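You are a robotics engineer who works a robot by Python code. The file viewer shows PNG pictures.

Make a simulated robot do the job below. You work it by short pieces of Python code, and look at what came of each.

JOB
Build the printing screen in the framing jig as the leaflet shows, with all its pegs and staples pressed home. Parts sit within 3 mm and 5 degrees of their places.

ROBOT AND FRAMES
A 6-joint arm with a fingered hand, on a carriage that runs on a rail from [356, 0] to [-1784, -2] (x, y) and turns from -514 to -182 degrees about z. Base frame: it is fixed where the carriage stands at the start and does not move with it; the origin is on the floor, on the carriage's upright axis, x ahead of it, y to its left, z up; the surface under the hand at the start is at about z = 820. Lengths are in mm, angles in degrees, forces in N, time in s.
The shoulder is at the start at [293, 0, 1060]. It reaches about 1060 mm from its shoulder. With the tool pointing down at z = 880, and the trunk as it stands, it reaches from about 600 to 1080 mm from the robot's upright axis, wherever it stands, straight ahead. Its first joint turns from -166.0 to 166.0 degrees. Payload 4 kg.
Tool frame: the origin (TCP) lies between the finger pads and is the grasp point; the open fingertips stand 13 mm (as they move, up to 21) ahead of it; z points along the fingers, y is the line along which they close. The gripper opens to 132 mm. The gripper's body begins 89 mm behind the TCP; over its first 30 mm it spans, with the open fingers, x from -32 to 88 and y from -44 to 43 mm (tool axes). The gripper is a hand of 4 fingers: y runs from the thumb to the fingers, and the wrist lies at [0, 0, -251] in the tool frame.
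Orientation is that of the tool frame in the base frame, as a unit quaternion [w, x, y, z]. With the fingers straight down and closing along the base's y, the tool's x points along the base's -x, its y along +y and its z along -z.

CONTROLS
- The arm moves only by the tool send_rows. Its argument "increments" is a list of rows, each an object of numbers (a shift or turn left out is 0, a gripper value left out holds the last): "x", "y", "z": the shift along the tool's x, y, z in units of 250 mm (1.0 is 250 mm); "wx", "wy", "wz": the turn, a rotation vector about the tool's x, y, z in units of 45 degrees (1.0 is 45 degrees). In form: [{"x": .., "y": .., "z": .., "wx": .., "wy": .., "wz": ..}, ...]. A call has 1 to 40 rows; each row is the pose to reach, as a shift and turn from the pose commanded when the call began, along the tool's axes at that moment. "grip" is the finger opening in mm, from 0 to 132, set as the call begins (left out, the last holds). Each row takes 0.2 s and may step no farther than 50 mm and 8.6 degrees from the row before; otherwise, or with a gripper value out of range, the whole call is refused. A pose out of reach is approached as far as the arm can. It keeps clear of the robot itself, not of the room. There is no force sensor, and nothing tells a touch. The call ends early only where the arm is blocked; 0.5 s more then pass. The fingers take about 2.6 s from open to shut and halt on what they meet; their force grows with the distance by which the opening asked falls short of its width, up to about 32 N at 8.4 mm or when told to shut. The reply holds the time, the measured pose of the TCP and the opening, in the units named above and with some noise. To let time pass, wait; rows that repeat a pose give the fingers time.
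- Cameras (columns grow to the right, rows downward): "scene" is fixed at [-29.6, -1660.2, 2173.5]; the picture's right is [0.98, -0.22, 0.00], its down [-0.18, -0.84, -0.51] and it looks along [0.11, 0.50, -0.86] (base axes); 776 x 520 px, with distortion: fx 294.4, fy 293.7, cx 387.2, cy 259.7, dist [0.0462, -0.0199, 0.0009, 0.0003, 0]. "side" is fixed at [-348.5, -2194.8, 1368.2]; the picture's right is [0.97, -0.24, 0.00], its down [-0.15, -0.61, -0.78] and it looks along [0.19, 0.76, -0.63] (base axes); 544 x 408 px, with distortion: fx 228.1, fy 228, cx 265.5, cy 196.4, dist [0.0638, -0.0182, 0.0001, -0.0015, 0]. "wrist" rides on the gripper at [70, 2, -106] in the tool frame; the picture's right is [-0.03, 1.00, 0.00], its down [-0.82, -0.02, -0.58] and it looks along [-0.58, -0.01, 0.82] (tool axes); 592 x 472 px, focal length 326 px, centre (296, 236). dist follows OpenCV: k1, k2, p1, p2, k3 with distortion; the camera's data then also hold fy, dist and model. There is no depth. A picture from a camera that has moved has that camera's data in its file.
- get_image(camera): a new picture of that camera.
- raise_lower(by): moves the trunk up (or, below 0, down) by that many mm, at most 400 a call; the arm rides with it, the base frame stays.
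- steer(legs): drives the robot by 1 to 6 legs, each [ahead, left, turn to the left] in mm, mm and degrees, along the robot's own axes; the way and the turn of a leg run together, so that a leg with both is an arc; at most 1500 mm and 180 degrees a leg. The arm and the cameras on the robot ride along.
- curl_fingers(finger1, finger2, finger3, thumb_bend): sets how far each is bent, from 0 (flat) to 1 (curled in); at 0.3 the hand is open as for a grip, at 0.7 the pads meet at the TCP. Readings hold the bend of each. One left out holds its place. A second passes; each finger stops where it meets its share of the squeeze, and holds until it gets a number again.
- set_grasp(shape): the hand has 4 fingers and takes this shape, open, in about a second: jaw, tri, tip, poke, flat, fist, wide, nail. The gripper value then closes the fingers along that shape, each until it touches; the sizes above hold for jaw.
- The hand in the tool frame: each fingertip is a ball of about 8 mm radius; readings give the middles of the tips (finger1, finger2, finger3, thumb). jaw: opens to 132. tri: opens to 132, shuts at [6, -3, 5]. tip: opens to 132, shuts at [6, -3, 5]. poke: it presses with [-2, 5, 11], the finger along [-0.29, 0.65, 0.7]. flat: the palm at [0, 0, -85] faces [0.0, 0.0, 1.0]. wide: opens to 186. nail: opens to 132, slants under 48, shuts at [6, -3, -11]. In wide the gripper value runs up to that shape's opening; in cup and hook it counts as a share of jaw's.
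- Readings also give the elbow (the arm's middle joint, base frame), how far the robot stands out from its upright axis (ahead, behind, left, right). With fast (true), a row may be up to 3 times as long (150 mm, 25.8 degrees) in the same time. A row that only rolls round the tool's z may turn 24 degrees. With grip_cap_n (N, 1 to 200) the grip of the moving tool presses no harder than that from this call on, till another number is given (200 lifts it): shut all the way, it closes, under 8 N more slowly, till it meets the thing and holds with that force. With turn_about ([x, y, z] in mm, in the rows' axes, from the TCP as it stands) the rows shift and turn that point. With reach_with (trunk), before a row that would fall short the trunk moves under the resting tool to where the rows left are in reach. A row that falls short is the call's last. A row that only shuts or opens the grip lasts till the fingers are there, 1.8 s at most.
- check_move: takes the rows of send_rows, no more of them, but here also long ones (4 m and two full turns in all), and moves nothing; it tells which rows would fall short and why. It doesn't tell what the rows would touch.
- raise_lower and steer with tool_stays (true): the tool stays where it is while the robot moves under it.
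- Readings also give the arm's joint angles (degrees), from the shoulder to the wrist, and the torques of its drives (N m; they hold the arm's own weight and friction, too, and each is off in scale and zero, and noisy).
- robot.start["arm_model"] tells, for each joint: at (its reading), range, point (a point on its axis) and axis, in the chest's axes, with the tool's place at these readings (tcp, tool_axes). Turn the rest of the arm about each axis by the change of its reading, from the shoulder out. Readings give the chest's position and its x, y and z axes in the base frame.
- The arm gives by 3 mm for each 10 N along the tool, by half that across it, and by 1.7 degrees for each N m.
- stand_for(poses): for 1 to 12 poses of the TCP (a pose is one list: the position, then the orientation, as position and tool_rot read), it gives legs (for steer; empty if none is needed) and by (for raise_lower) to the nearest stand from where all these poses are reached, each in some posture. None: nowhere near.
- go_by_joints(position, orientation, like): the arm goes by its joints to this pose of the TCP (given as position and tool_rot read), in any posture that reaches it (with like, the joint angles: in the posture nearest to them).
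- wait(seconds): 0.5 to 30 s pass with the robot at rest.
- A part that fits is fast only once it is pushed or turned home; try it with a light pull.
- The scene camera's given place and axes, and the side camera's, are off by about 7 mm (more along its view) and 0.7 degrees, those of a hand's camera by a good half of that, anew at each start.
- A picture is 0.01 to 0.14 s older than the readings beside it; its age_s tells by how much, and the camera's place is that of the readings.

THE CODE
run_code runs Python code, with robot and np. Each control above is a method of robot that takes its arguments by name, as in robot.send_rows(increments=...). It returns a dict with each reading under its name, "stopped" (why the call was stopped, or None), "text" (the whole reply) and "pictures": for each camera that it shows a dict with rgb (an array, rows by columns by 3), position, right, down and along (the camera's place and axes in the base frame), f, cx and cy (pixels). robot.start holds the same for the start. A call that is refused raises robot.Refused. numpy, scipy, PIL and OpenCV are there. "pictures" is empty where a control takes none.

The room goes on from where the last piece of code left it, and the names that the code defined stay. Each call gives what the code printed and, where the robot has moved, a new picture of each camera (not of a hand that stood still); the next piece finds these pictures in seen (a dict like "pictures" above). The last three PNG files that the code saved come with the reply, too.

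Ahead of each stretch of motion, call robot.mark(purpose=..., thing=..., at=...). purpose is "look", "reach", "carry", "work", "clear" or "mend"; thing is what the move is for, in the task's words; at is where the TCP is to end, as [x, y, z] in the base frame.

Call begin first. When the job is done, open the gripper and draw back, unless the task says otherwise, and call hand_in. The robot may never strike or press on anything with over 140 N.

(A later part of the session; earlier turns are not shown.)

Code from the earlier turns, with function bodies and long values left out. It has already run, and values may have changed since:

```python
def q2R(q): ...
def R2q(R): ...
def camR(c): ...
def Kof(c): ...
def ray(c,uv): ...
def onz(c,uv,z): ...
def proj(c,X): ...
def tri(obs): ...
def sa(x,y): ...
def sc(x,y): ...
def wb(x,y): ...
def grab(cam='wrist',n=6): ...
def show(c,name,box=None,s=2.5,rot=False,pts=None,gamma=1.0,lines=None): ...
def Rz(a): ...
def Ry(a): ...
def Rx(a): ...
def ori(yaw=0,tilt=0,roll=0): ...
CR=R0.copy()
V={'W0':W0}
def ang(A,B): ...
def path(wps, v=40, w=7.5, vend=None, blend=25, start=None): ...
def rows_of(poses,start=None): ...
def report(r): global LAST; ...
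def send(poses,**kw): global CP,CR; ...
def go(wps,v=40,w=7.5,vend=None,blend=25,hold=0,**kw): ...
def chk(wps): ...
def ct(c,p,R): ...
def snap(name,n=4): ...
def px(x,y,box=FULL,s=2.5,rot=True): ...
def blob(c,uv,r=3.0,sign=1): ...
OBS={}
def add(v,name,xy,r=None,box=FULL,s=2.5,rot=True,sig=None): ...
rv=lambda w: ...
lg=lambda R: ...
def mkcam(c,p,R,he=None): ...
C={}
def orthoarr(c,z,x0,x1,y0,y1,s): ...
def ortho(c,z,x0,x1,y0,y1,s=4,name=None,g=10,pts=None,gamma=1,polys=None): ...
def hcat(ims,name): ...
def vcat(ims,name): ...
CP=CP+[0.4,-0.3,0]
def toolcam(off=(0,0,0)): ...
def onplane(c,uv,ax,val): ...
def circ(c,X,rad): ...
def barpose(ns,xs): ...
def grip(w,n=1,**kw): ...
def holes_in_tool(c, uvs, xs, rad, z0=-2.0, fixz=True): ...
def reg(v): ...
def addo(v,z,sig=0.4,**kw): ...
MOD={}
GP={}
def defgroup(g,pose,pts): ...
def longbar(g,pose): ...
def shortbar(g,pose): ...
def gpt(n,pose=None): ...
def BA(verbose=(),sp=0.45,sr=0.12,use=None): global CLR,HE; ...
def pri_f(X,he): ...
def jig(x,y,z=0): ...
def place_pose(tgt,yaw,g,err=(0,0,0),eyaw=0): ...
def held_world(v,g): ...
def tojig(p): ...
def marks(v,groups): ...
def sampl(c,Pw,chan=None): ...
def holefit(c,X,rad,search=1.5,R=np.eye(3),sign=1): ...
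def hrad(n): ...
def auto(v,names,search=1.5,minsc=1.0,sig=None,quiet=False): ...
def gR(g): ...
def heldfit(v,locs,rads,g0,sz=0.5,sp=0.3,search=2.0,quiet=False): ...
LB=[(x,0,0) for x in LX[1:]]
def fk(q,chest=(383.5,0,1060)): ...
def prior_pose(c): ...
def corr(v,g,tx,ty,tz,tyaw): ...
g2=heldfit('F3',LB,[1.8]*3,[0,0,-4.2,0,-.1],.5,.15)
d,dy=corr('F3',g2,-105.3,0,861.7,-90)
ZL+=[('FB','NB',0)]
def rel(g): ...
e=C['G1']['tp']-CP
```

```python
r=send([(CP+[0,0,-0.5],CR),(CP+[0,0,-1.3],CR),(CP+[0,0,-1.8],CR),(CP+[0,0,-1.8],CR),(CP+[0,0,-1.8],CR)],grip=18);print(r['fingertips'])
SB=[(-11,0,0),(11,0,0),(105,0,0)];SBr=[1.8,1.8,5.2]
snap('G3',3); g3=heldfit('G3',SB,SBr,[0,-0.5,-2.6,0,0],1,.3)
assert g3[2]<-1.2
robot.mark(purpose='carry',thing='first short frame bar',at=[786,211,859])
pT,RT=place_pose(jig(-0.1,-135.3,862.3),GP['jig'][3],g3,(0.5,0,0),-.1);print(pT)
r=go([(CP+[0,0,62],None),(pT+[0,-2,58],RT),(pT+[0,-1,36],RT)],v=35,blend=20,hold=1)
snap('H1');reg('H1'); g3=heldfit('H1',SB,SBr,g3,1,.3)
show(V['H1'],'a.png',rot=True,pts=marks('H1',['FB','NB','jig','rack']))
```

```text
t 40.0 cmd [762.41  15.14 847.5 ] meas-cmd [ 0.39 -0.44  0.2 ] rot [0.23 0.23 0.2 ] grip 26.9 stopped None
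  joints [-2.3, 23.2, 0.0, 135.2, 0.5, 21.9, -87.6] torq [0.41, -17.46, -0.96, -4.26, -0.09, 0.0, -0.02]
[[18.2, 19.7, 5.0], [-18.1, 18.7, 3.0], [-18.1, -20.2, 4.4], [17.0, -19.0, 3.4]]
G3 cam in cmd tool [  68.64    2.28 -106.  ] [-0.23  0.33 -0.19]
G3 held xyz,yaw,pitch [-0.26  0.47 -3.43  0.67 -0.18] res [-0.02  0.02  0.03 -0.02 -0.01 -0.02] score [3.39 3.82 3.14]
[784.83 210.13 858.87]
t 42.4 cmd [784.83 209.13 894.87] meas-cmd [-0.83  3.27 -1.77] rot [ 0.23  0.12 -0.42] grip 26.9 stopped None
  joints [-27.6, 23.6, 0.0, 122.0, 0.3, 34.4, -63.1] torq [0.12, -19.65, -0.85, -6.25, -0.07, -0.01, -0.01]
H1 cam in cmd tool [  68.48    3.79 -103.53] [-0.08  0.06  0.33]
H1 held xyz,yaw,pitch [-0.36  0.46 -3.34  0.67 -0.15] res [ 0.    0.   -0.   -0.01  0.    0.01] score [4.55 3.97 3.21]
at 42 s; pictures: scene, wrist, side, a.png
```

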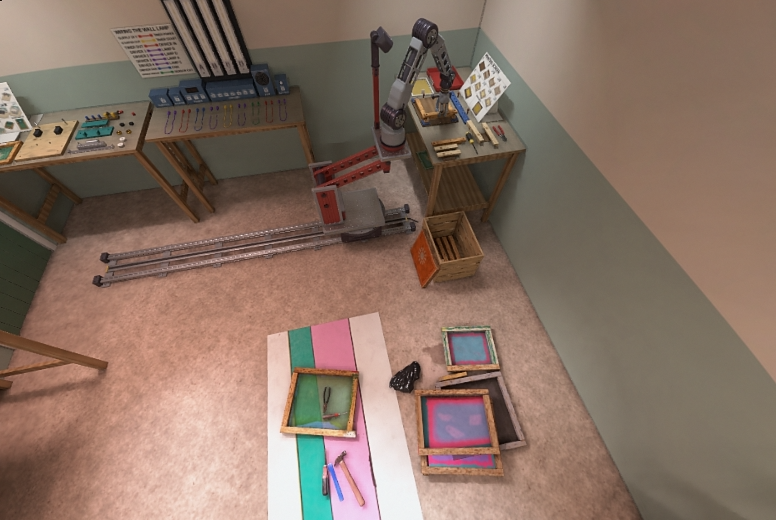

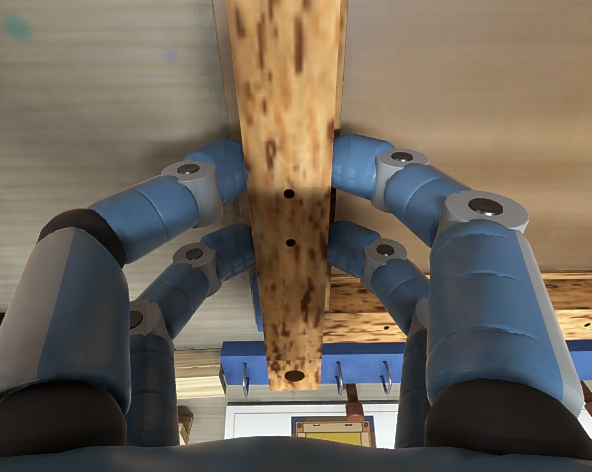

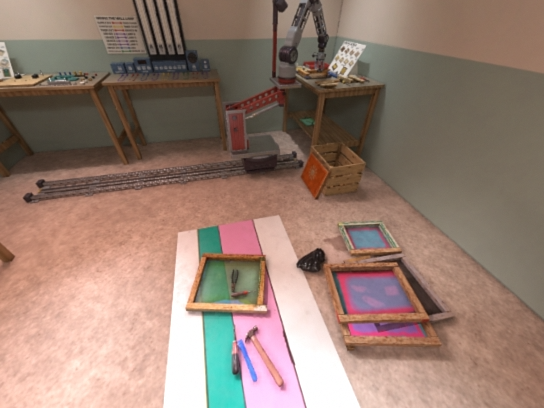

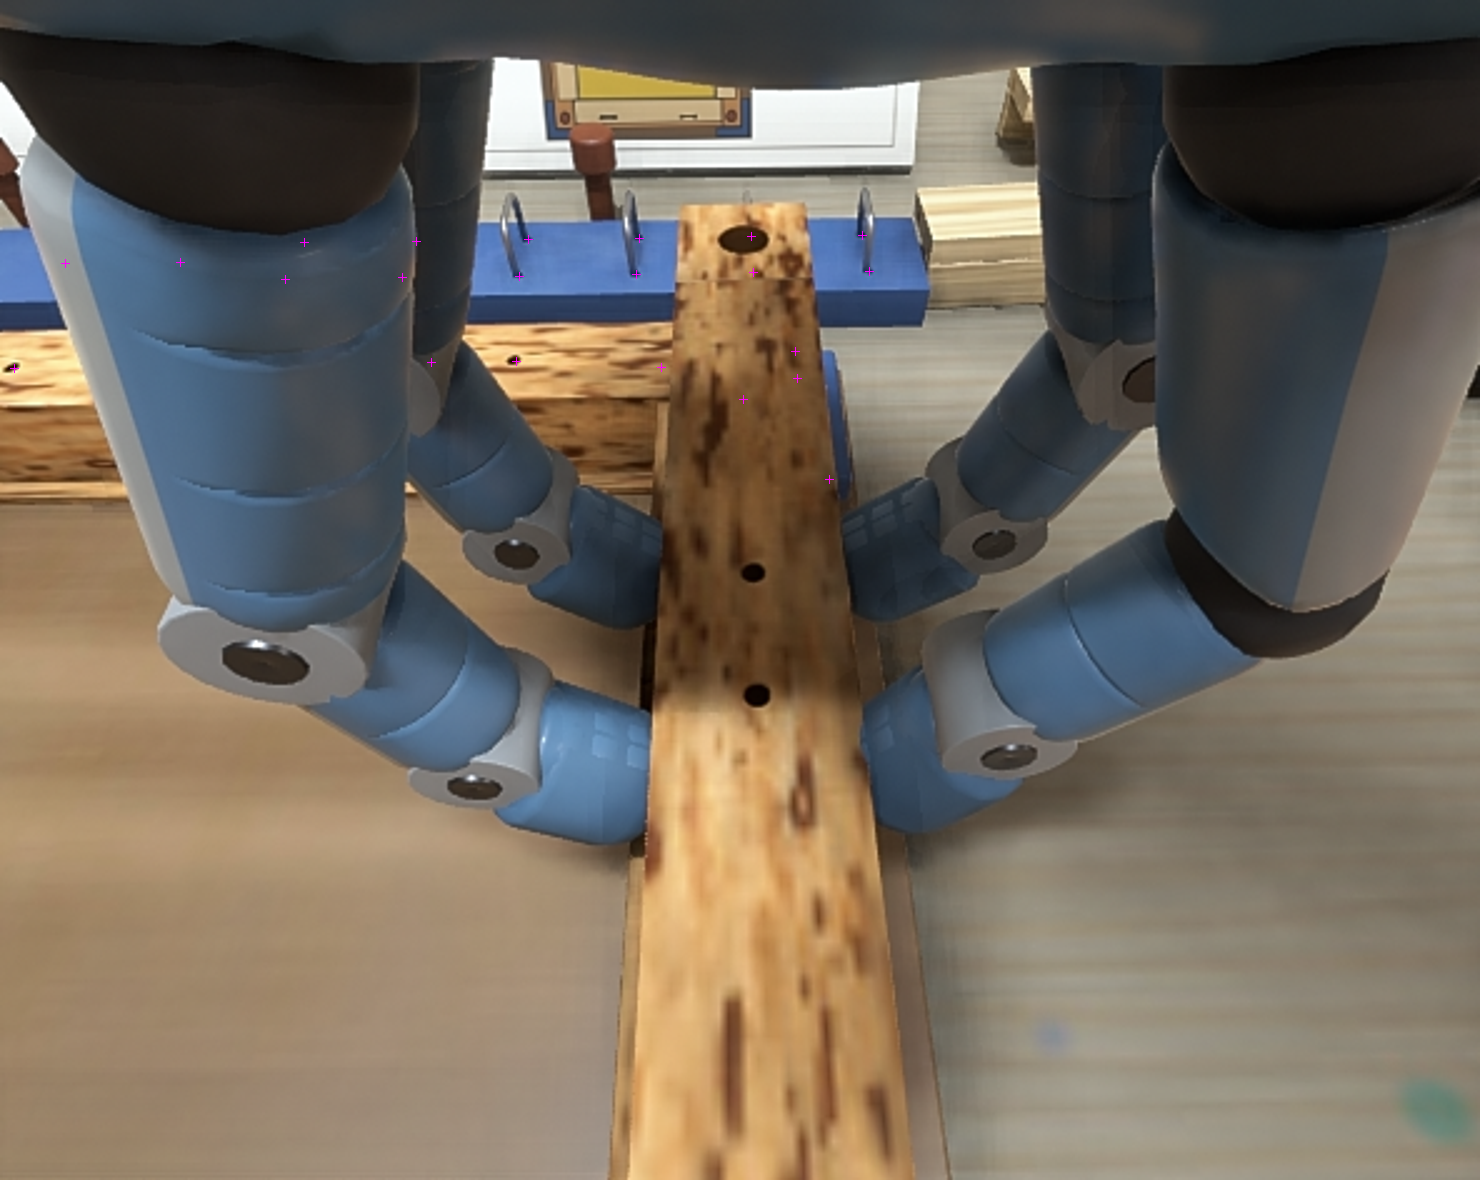

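```python
auto('H1',['FBb','FBd','R1n','R3n','R4n'],sig=.4)
for k in [('H1','R1n'),('H1','R3n'),('H1','R4n')]: OBS.pop(k,None)
auto('H1',['FBa','FBc'],minsc=3.5)
```

```text
FBb [0.45 1.75] 0.4
   FBd outside
   R1n [0.55 0.55] 2.2
   R3n [0.4 0.7] 2.5
   R4n [0.7 0.9] 2.8
   FBa [0.4 0.8] 4.9
   FBc [0.4 0.9] 5.3
at 42 s; pictures: none, as the robot has not moved
```

```python
vcat([ortho(C['H1'],862.4,865,915,180,440,6,pts=[gpt('FB'+k) for k in 'abcd']),ortho(C['H1'],835.3,955,1005,140,400,6,pts=[gpt(n) for n in MOD if MOD[n][0]=='rack'])],'a.png')
print([k for k in OBS if k[0]=='H1'])
```

```text
[('H1', 'FBa'), ('H1', 'FBc')]
at 42 s; pictures: a.png
```

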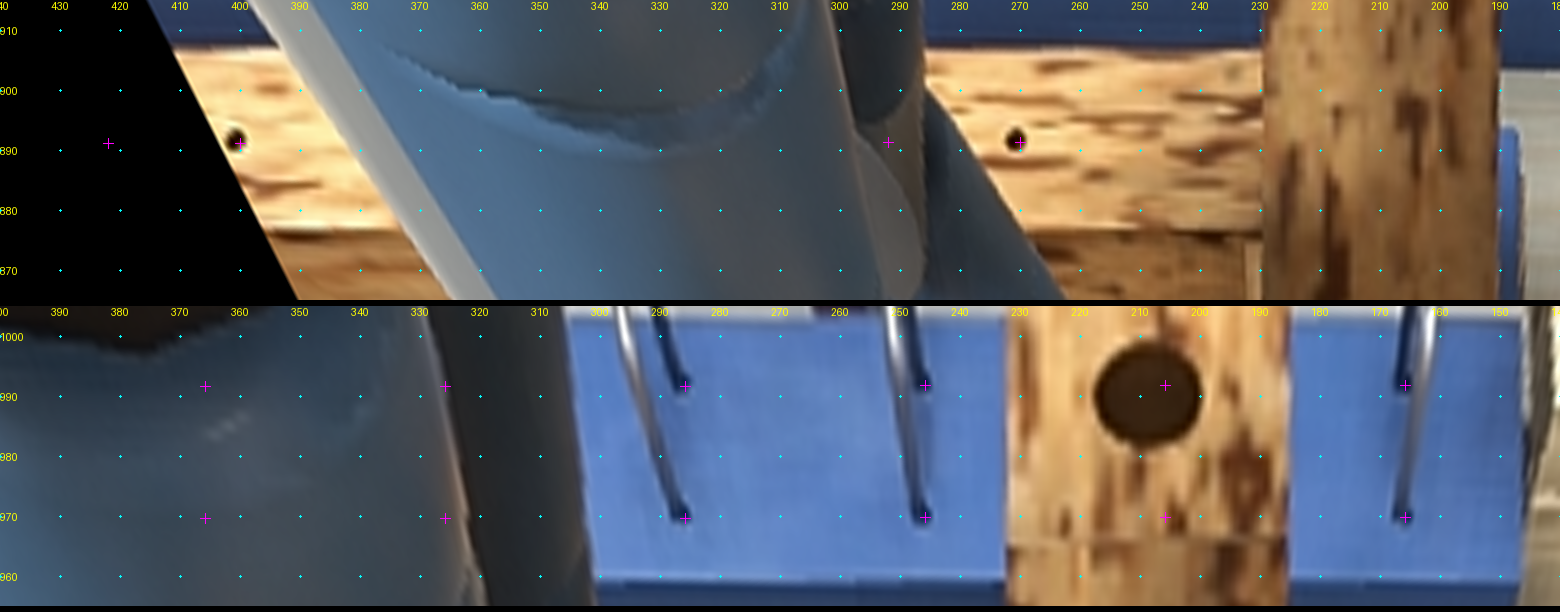

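```python
auto('H1',['R1n','R3n','R4n'],sig=.4)
BA(['H1'],sp=.5,sr=.07)
g3=heldfit('H1',SB,SBr,g3,1,.3)
d,dy=corr('H1',g3,-0.1,-135.8,879,0)
r=go([(CP+d,Rz(dy)@CR)],v=8,vend=3,hold=1)
snap('H2',3);reg('H2');g3=heldfit('H2',SB,SBr,g3,1,.3)
auto('H2',['FBa','FBc','R1n','R3n','R4n'],minsc=2.2,sig=.3)
BA(['H2'],sp=.5,sr=.07)
d,dy=corr('H2',g3,-0.1,-135.4,866,0)
show(V['H2'],'a.png',rot=True,pts=marks('H2',['FB','NB','jig','rack']))
```

```text
R1n [0.55 0.55] 2.2
   R3n [0.4 0.7] 2.5
   R4n [0.7 0.9] 2.8
HE delta [-3.36  2.14 -1.72 -0.   -0.24  0.  ] sd [0.33 0.25 0.98 0.04 0.04 0.09] clr 1.36 rms 0.16
  H1 [-0.16 -0.57 -0.14 -0.    0.01 -0.01] vs cmd [ 0.06  1.15 -2.44] [ 0.14  0.11 -0.37]
H1 held xyz,yaw,pitch [-0.37  0.43 -3.32  0.7  -0.14] res [ 0.01  0.   -0.01 -0.    0.    0.  ] score [4.55 3.97 3.21]
now [  -0.4  -135.21  895.75] yaw -0.28 pitch 0.03 d [  0.3   -0.59 -16.75] dyaw 0.28
t 43.3 cmd [785.13 208.54 878.12] meas-cmd [ 0.87  1.66 -0.82] rot [ 0.23  0.   -0.24] grip 26.9 stopped None
  joints [-27.6, 25.5, 0.0, 122.3, 0.4, 32.2, -63.7] torq [0.15, -20.05, -0.8, -6.07, -0.22, -0.06, 0.03]
H2 cam in cmd tool [  69.36    4.03 -105.18] [-0.22  0.1   0.11]
H2 held xyz,yaw,pitch [-0.37  0.43 -3.32  0.7  -0.14] res [0. 0. 0. 0. 0. 0.] score [4.53 4.01 3.31]
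   FBa [0.8  0.05] 4.8
   FBc outside
   R1n [ 0.45 -0.25] 2.5
   R3n [0.9 0.1] 2.3
   R4n [0.95 0.05] 2.7
HE delta [-3.32  2.15 -1.72  0.   -0.25  0.01] sd [0.32 0.24 0.98 0.04 0.04 0.08] clr 1.36 rms 0.16
  H2 [-0.17  0.06 -0.27 -0.02  0.01  0.02] vs cmd [ 0.51  1.85 -1.53] [ 0.18  0.09 -0.12]
now [   0.35 -135.09  879.91] yaw 0.25 pitch 0.05 d [ -0.45  -0.31 -13.91] dyaw -0.25
at 43 s; pictures: scene, wrist, side, a.png
```

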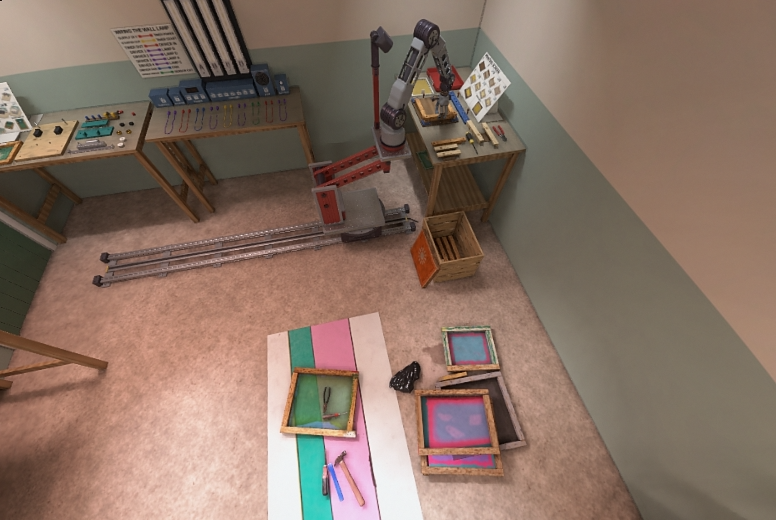

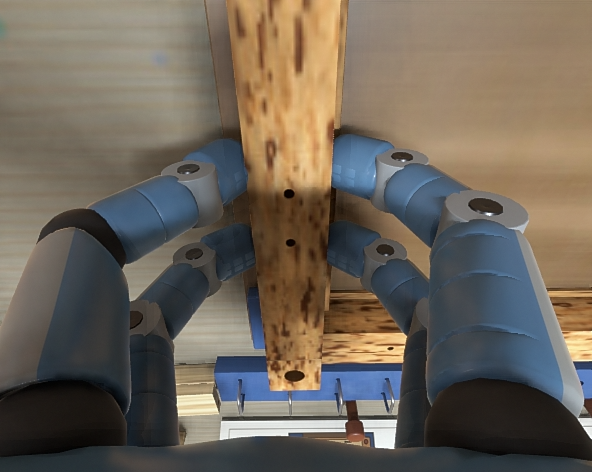

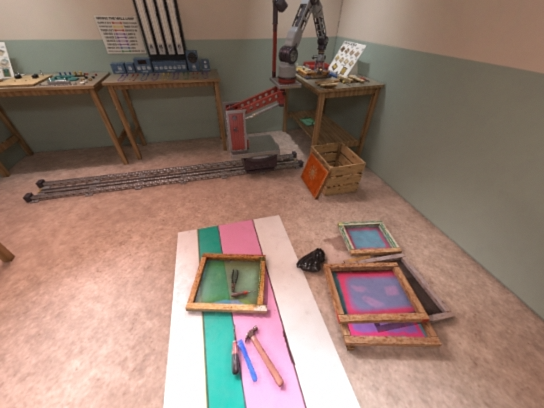

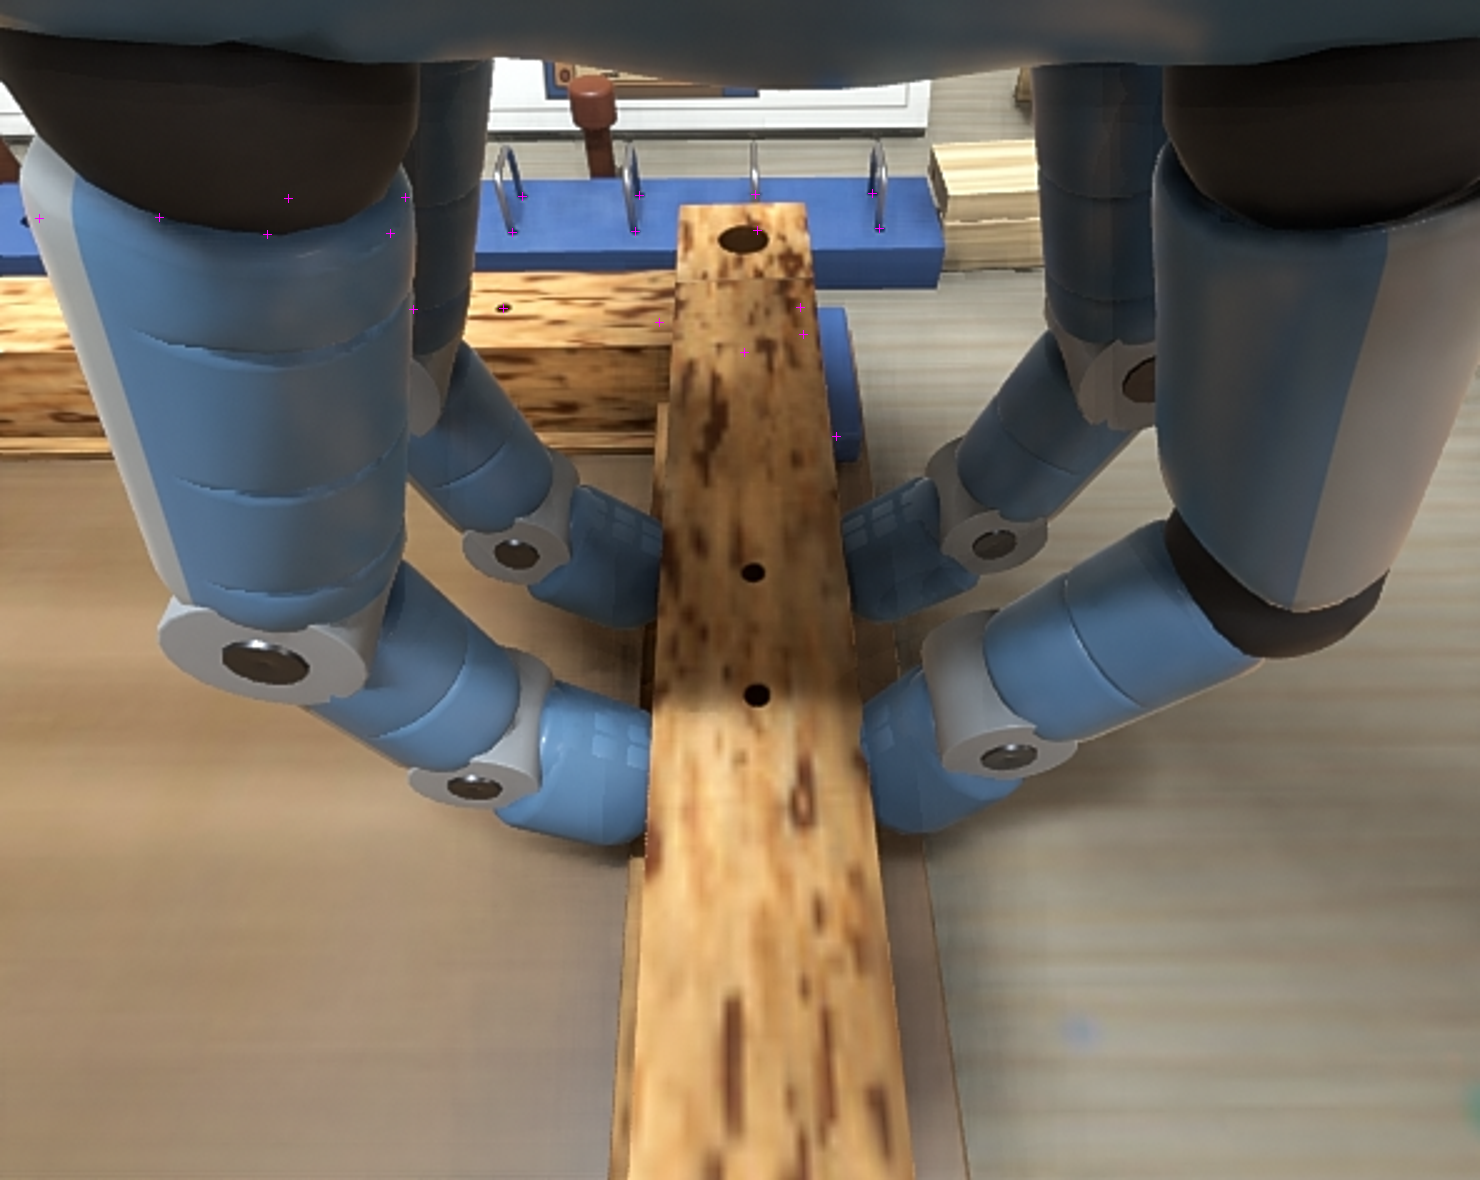

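```python
d2=d+[0,-0.5,0]
r=go([(CP+d2*[1,1,.12],Rz(dy)@CR),(CP+d2*[1,1,.75],None)],v=4,vend=2,blend=1)
snap('H3',3);reg('H3');g3b=heldfit('H3',SB,SBr,g3,1,1)
auto('H3',['FBa','R1n','R3n','R4n'],minsc=2.2,sig=.3)
BA(['H3'],sp=.5,sr=.07)
d,dy=corr('H3',g3b,-0.1,-135.2,862,0)
```

```text
t 44.3 cmd [784.68 207.73 867.68] meas-cmd [-0.38  0.57  1.62] rot [0.11 0.   0.  ] grip 26.7 stopped None
  joints [-27.4, 26.3, 0.0, 122.8, 0.3, 31.0, -63.8] torq [-0.09, -18.51, -1.27, -5.53, -0.28, 0.06, 0.08]
H3 cam in cmd tool [  69.44    3.14 -108.92] [-0.14  0.15 -0.22]
H3 held xyz,yaw,pitch [-0.51  0.54 -3.23  0.72 -0.13] res [-0.06 -0.01  0.08  0.01 -0.02 -0.  ] score [4.33 4.01 3.24]
   FBa [0.35 0.65] 4.9
   R1n [0.5  0.05] 2.5
   R3n [0.35 0.45] 2.6
   R4n [0.65 0.6 ] 2.6
HE delta [-3.37  2.15 -1.72  0.   -0.25  0.  ] sd [0.32 0.24 0.98 0.04 0.04 0.08] clr 1.36 rms 0.16
  H3 [ 0.18 -0.3  -0.32 -0.    0.01 -0.  ] vs cmd [0.16 0.28 1.2 ] [0.1  0.13 0.12]
now [  -0.32 -137.37  872.12] yaw 0.22 pitch -0.00 d [  0.22   2.17 -10.12] dyaw -0.22
at 44 s; pictures: scene, wrist, side
```

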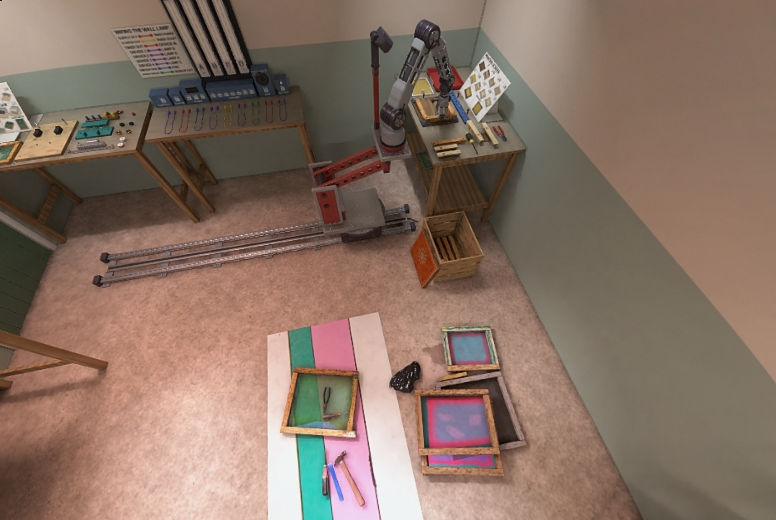

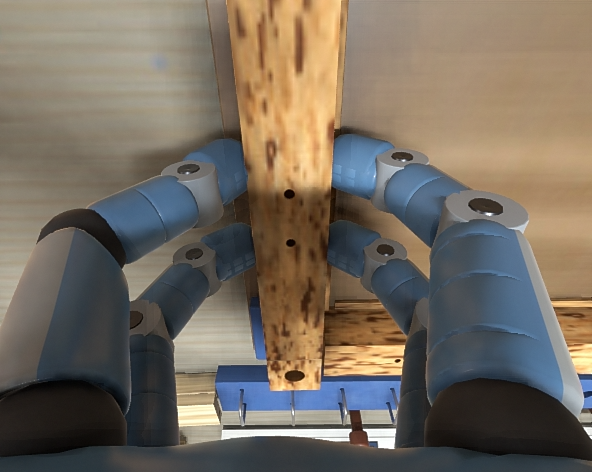

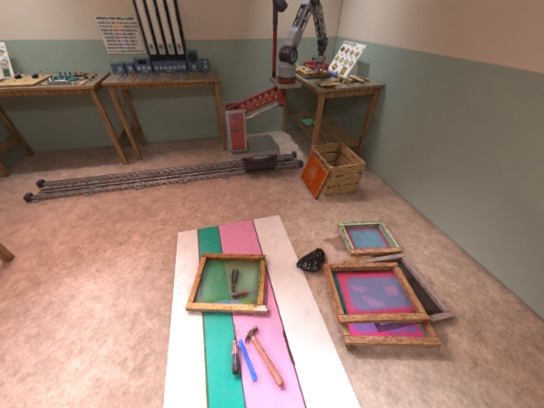

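```python
r=go([(CP+[0.2,1.7,-0.5],Rz(-0.15)@CR),(CP+[0.2,1.7,-5],None)],v=3,vend=2,blend=0.5,hold=1)
snap('H4',3);reg('H4');g3b=heldfit('H4',SB,SBr,g3,1,1)
auto('H4',['FBa','R1n','R3n','R4n'],minsc=2.2,sig=.3)
BA(['H4'],sp=.5,sr=.07)
d,dy=corr('H4',g3b,-0.1,-135.2,862,0)
```

```text
t 45.2 cmd [784.88 209.43 862.68] meas-cmd [ 0.82 -1.53  4.72] rot [-0.23  0.11 -0.08] grip 27.5 stopped None
  joints [-27.7, 26.6, 0.0, 122.4, -0.4, 31.2, -62.5] torq [-0.97, -13.36, -1.35, -4.34, 0.16, -0.75, 0.12]
H4 cam in cmd tool [  69.45    3.06 -110.82] [0.3  0.22 0.07]
H4 held xyz,yaw,pitch [-0.59  0.82 -3.65  0.4  -0.15] res [ 0.    0.04 -0.   -0.05  0.    0.01] score [4.34 4.16 3.22]
   FBa [-0.1 -0.3] 5.0
   R1n [-0.45 -0.1 ] 2.3
   R3n [-0.1 -0.2] 2.5
   R4n [-0.1 -0.3] 2.6
HE delta [-3.35  2.16 -1.73  0.01 -0.25  0.  ] sd [0.31 0.24 0.98 0.04 0.04 0.08] clr 1.36 rms 0.16
  H4 [-0.06  0.16  0.12 -0.01 -0.01  0.01] vs cmd [ 0.56 -0.41  4.74] [-0.29  0.14 -0.07]
now [   0.36 -136.05  871.07] yaw 0.21 pitch 0.01 d [-0.46  0.85 -9.07] dyaw -0.21
at 45 s; pictures: scene, wrist, side
```

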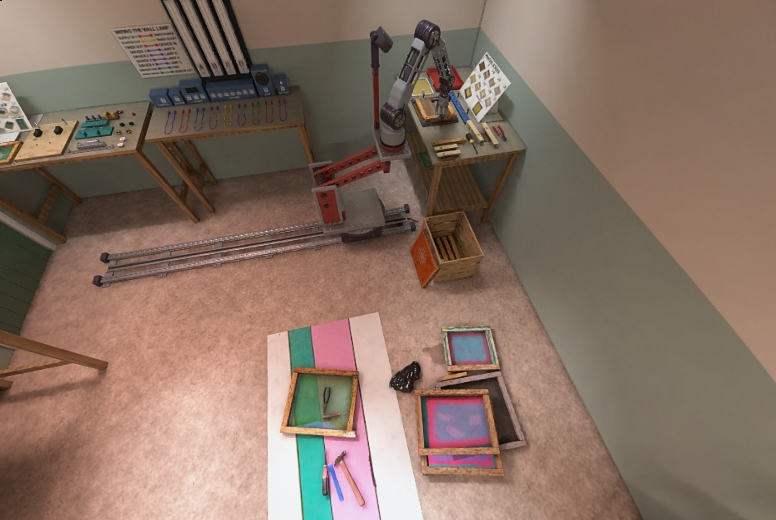

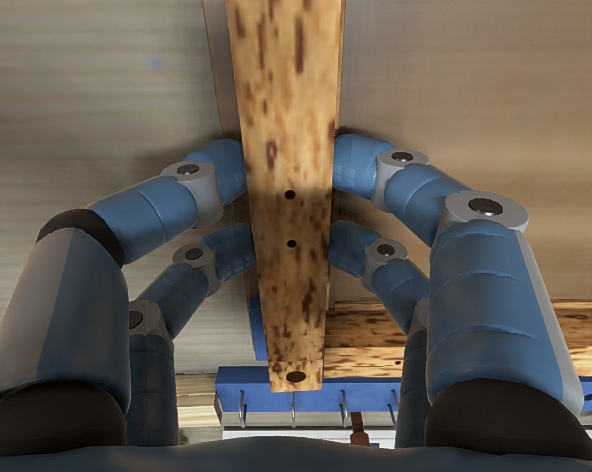

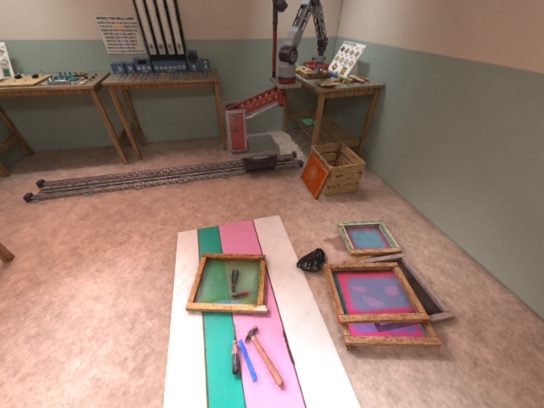

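```python
def held_ortho(v,g,zl,x0,x1,y0,y1,s,**kw):
    tc=toolcam();R=gR(g)
    c=dict(position=R.T@(tc['position']-g[:3]),right=R.T@tc['right'],down=R.T@tc['down'],along=R.T@tc['along'],f=326.2,cx=296,cy=236,rgb=V[v]['rgb'])
    return ortho(c,zl,x0,x1,y0,y1,s,**kw)
g0=heldfit('G2',SB,SBr,[0,-1,0,0,0],1,.3)
hcat([held_ortho(v,g,0,-70,-20,-25,25,8,g_=None) if False else held_ortho(v,g,0,-70,-20,-25,25,8) for v,g in [('G2',g0),('H2',g3),('H4',g3b)]],'a.png')
hcat([held_ortho(v,g,0,20,110,-25,25,8) for v,g in [('G2',g0),('H2',g3),('H4',g3b)]],'b.png')
```

```text
G2 held xyz,yaw,pitch [-0.25 -1.74 -0.83  0.28 -0.16] res [-0.04  0.04  0.06 -0.04 -0.02 -0.02] score [3.72 4.2  3.24]
at 45 s; pictures: a.png, b.png
```

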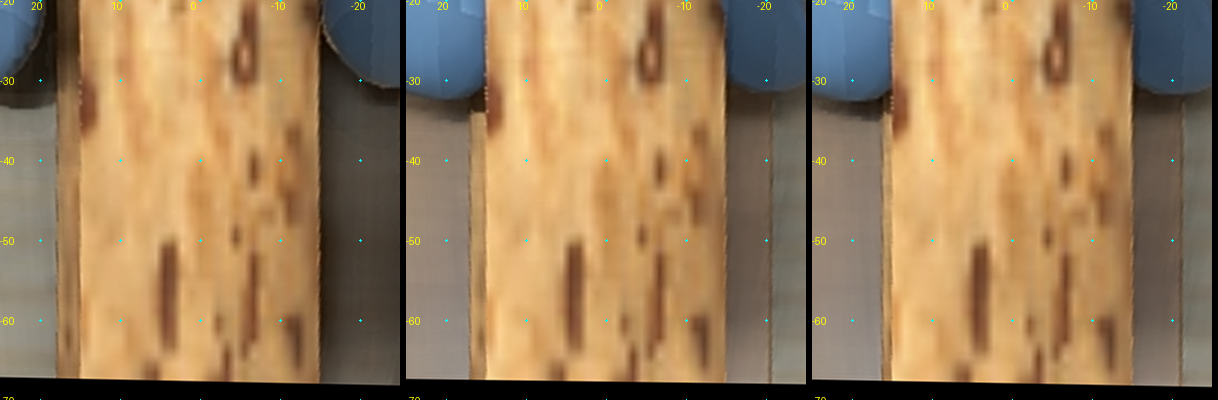

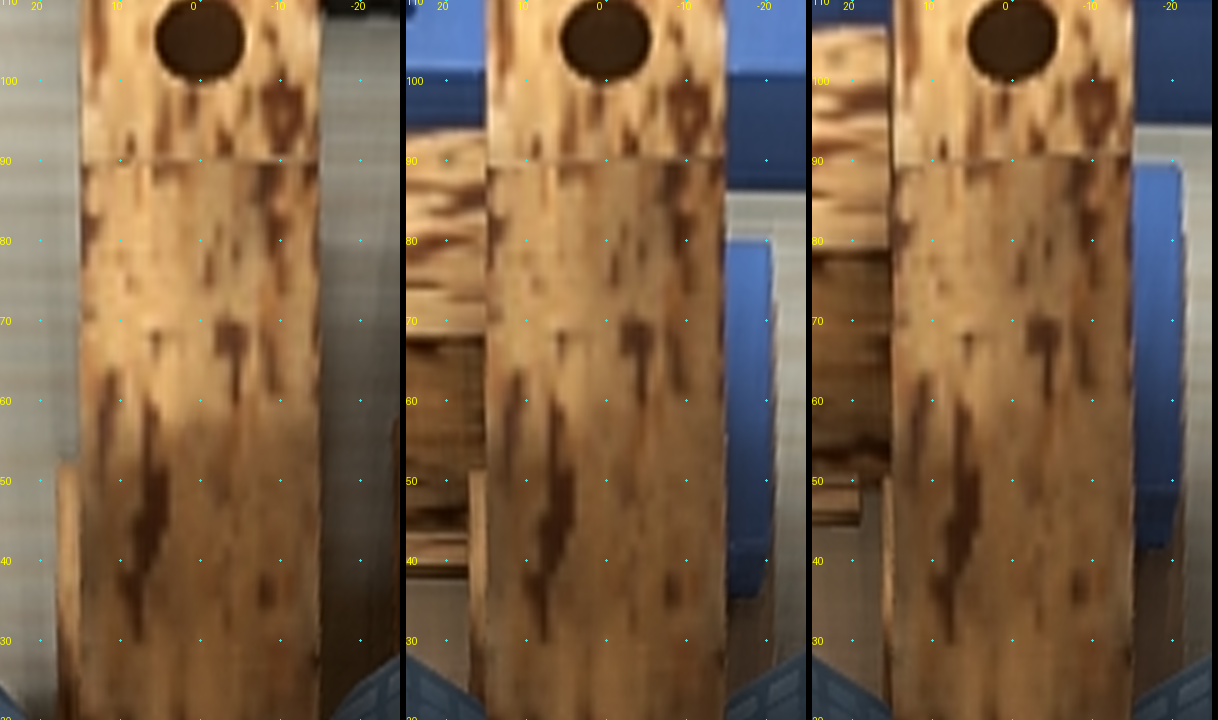

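```python
robot.mark(purpose='mend',thing='first short frame bar, caught on the corner blocks',at=(CP+[0,1,6]).tolist())
r=go([(CP+[0,0,6],None),(CP+[-0.3,0.8,6.5],None)],v=4,vend=2,blend=0.5,hold=1)
snap('H5',3);reg('H5');g3b=heldfit('H5',SB,SBr,g3b,1,1)
auto('H5',['FBa','R1n','R3n','R4n'],minsc=2.2,sig=.3)
BA(['H5'],sp=.5,sr=.07)
d,dy=corr('H5',g3b,-0.1,-135.0,862,0)
hcat([held_ortho(v,g,0,-70,-20,-25,25,8) for v,g in [('H2',g3),('H5',g3b)]],'a.png')
```

```text
t 45.9 cmd [784.58 210.23 869.18] meas-cmd [ 1.42 -0.03 -0.38] rot [-0.    0.11 -0.19] grip 27.6 stopped None
  joints [-27.7, 26.3, 0.0, 122.6, 0.1, 31.1, -62.8] torq [0.56, -20.2, -1.36, -6.05, -0.14, -0.07, 0.0]
H5 cam in cmd tool [  70.34    3.97 -106.52] [-0.06  0.15  0.18]
H5 held xyz,yaw,pitch [-0.36  0.65 -3.57  0.62 -0.12] res [-0.05 -0.01  0.06  0.01 -0.02 -0.  ] score [4.27 3.98 3.33]
   FBa [1.7  0.65] 4.9
   R1n [1.65 0.2 ] 2.5
   R3n [1.8  0.55] 2.5
   R4n [1.8 0.7] 2.3
HE delta [-3.31  2.14 -1.73  0.01 -0.25  0.01] sd [0.31 0.23 0.98 0.04 0.04 0.08] clr 1.37 rms 0.16
  H5 [-0.47 -0.28 -0.57 -0.02  0.02 -0.01] vs cmd [ 0.02  0.16 -0.78] [-0.    0.13 -0.21]
now [  -0.7  -134.88  871.97] yaw -0.15 pitch -0.01 d [ 0.6  -0.12 -9.97] dyaw 0.15
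at 46 s; pictures: scene, wrist, side, a.png
```

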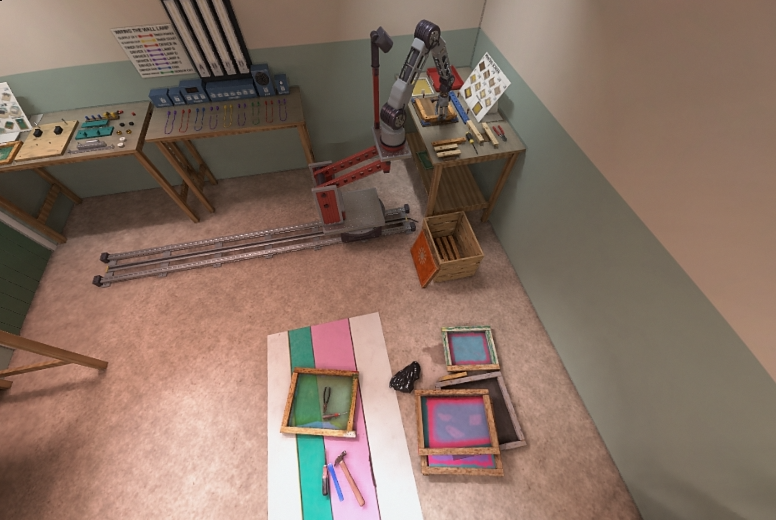

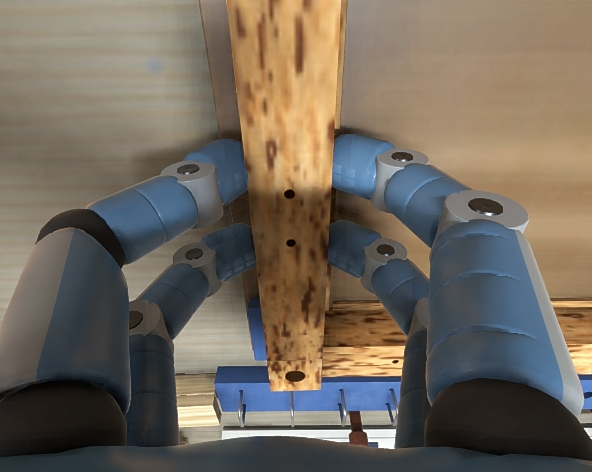

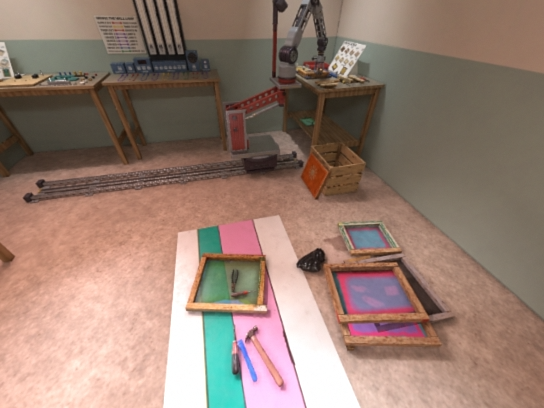

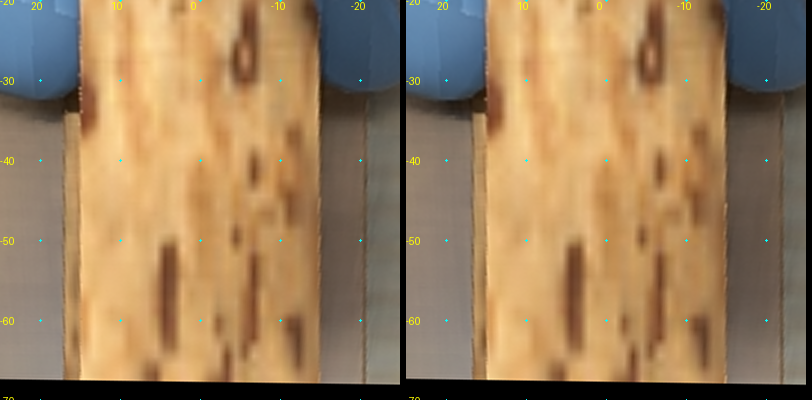

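```python
robot.mark(purpose='carry',thing='first short frame bar',at=(CP+[0,0,-10]).tolist())
r=go([(CP+[0.4,0.3,-9.5],Rz(0.1)@CR)],v=3,vend=2)
snap('H6',3);reg('H6');g3b=heldfit('H6',SB,SBr,g3b,1,1)
auto('H6',['FBa','R1n','R3n','R4n'],minsc=2.2,sig=.3)
BA(['H6'],sp=.5,sr=.07)
d,dy=corr('H6',g3b,-0.1,-135.0,862.3,0)
```

```text
t 47.1 cmd [784.98 210.53 859.68] meas-cmd [0.32 0.57 0.72] rot [ 0.23  0.12 -0.18] grip 27.6 stopped None
  joints [-27.7, 27.5, 0.0, 122.7, 0.4, 29.8, -63.2] torq [0.03, -19.79, -1.38, -6.02, -0.17, -0.11, 0.12]
H6 cam in cmd tool [  69.14    3.08 -106.52] [-0.19  0.1   0.24]
H6 held xyz,yaw,pitch [-0.39  0.6  -3.5   0.57 -0.06] res [-0.   -0.01  0.    0.01 -0.   -0.  ] score [4.   3.72 3.29]
   FBa [0.75 0.5 ] 4.2
   R1n [1.15 0.45] 2.2
   R3n [1.15 0.7 ] 2.3
   R4n [1.   0.75] 2.6
HE delta [-3.3   2.13 -1.73  0.01 -0.25  0.01] sd [0.31 0.23 0.98 0.04 0.04 0.08] clr 1.38 rms 0.16
  H6 [-0.29 -0.33 -0.25 -0.01  0.03 -0.04] vs cmd [ 0.16  0.3  -0.19] [ 0.18  0.14 -0.24]
now [  -0.15 -134.52  862.99] yaw -0.03 pitch -0.08 d [ 0.05 -0.48 -0.69] dyaw 0.03
at 47 s; pictures: scene, wrist, side
```

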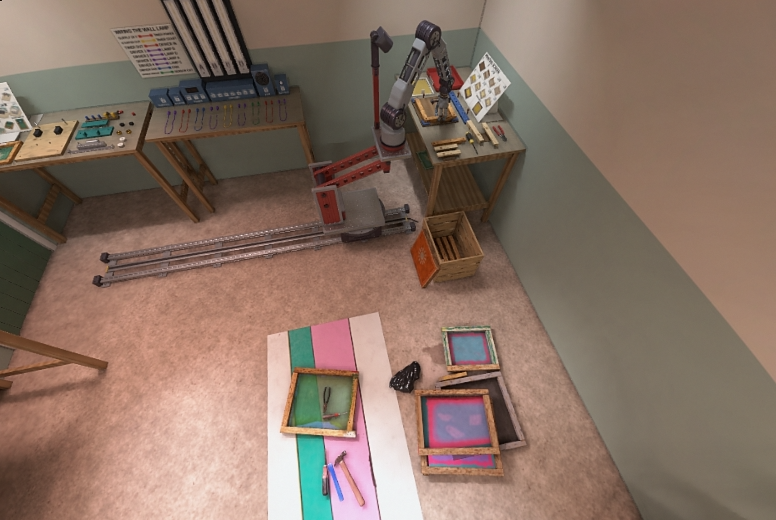

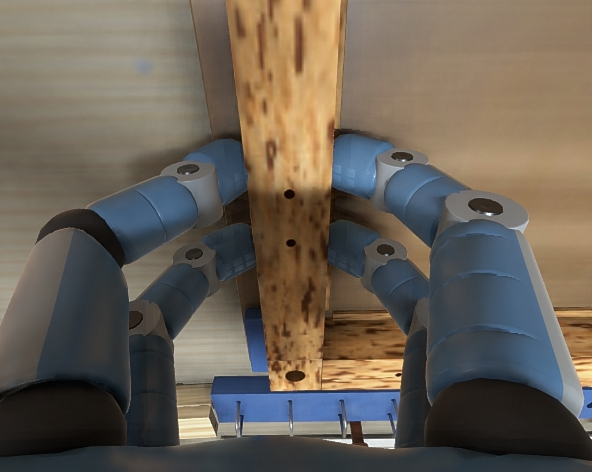

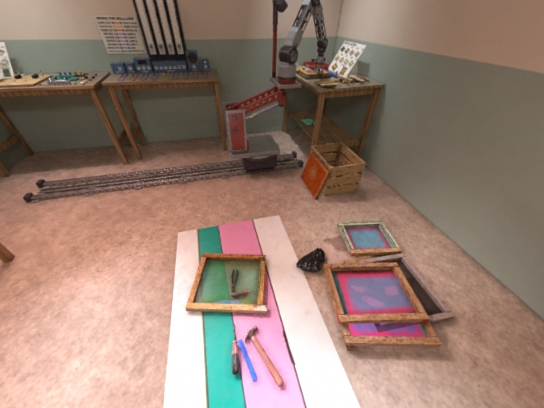

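```python
robot.mark(purpose='clear',thing='first short frame bar',at=(CP+[0,0,40]).tolist())
r=send([(CP+[0,0,-0.8],CR)]*3,grip=38)
snap('H7',3);reg('H7')
shortbar('RB',[*jig(-0.1,-135,862.3),GP['jig'][3]])
auto('H7',['RBa','RBb','RBF','FBa','R1n','R3n','R4n'],minsc=2.2,sig=.3)
robot.mark(purpose='reach',thing='second short frame bar',at=[770.6,-40,848])
r=go([(CP+[0,0,42],None),([770.3,-39.5,900],ori(0)),([770.3,-39.5,880],ori(0))],v=40,blend=15,hold=1)
snap('I1');reg('I1')
auto('I1',['B4a','B4b','B4F'])
show(V['I1'],'b.png',rot=True,pts=marks('I1',['B4']))
```

```text
t 48.9 cmd [784.98 210.53 858.88] meas-cmd [ 1.22 -0.13 -0.78] rot [ 0.11  0.12 -0.29] grip 38.1 stopped None
  joints [-27.7, 27.6, 0.0, 122.7, 0.3, 29.7, -63.0] torq [0.11, -19.74, -1.28, -5.44, -0.19, 0.05, -0.01]
H7 cam in cmd tool [  69.04    3.48 -106.12] [-0.09  0.08  0.29]
   RBa [0.75 0.  ] 4.1
   RBb [0.8 0. ] 3.6
   RBF [ 0.75 -0.05] 3.2
   FBa [0.45 0.05] 4.8
   R1n [0.4 0. ] 2.3
   R3n [0.6  0.15] 2.3
   R4n [0.25 0.1 ] 2.6
t 51.4 cmd [770.3 -39.5 880. ] meas-cmd [-0.2  1.2  0.5] rot [0.   0.23 0.11] grip 38.6 stopped None
  joints [5.8, 19.4, 0.0, 133.1, 0.1, 27.8, -95.9] torq [-0.14, -16.37, -1.36, -5.21, -0.22, -0.1, 0.07]
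I1 cam in cmd tool [  69.4    1.8 -107. ] [-0.1   0.19 -0.02]
   B4a [ 0.6 -0.3] 4.9
   B4b [ 0.65 -0.35] 4.1
   B4F [ 0.6 -0.3] 3.4
at 51 s; pictures: scene, wrist, side, b.png
```

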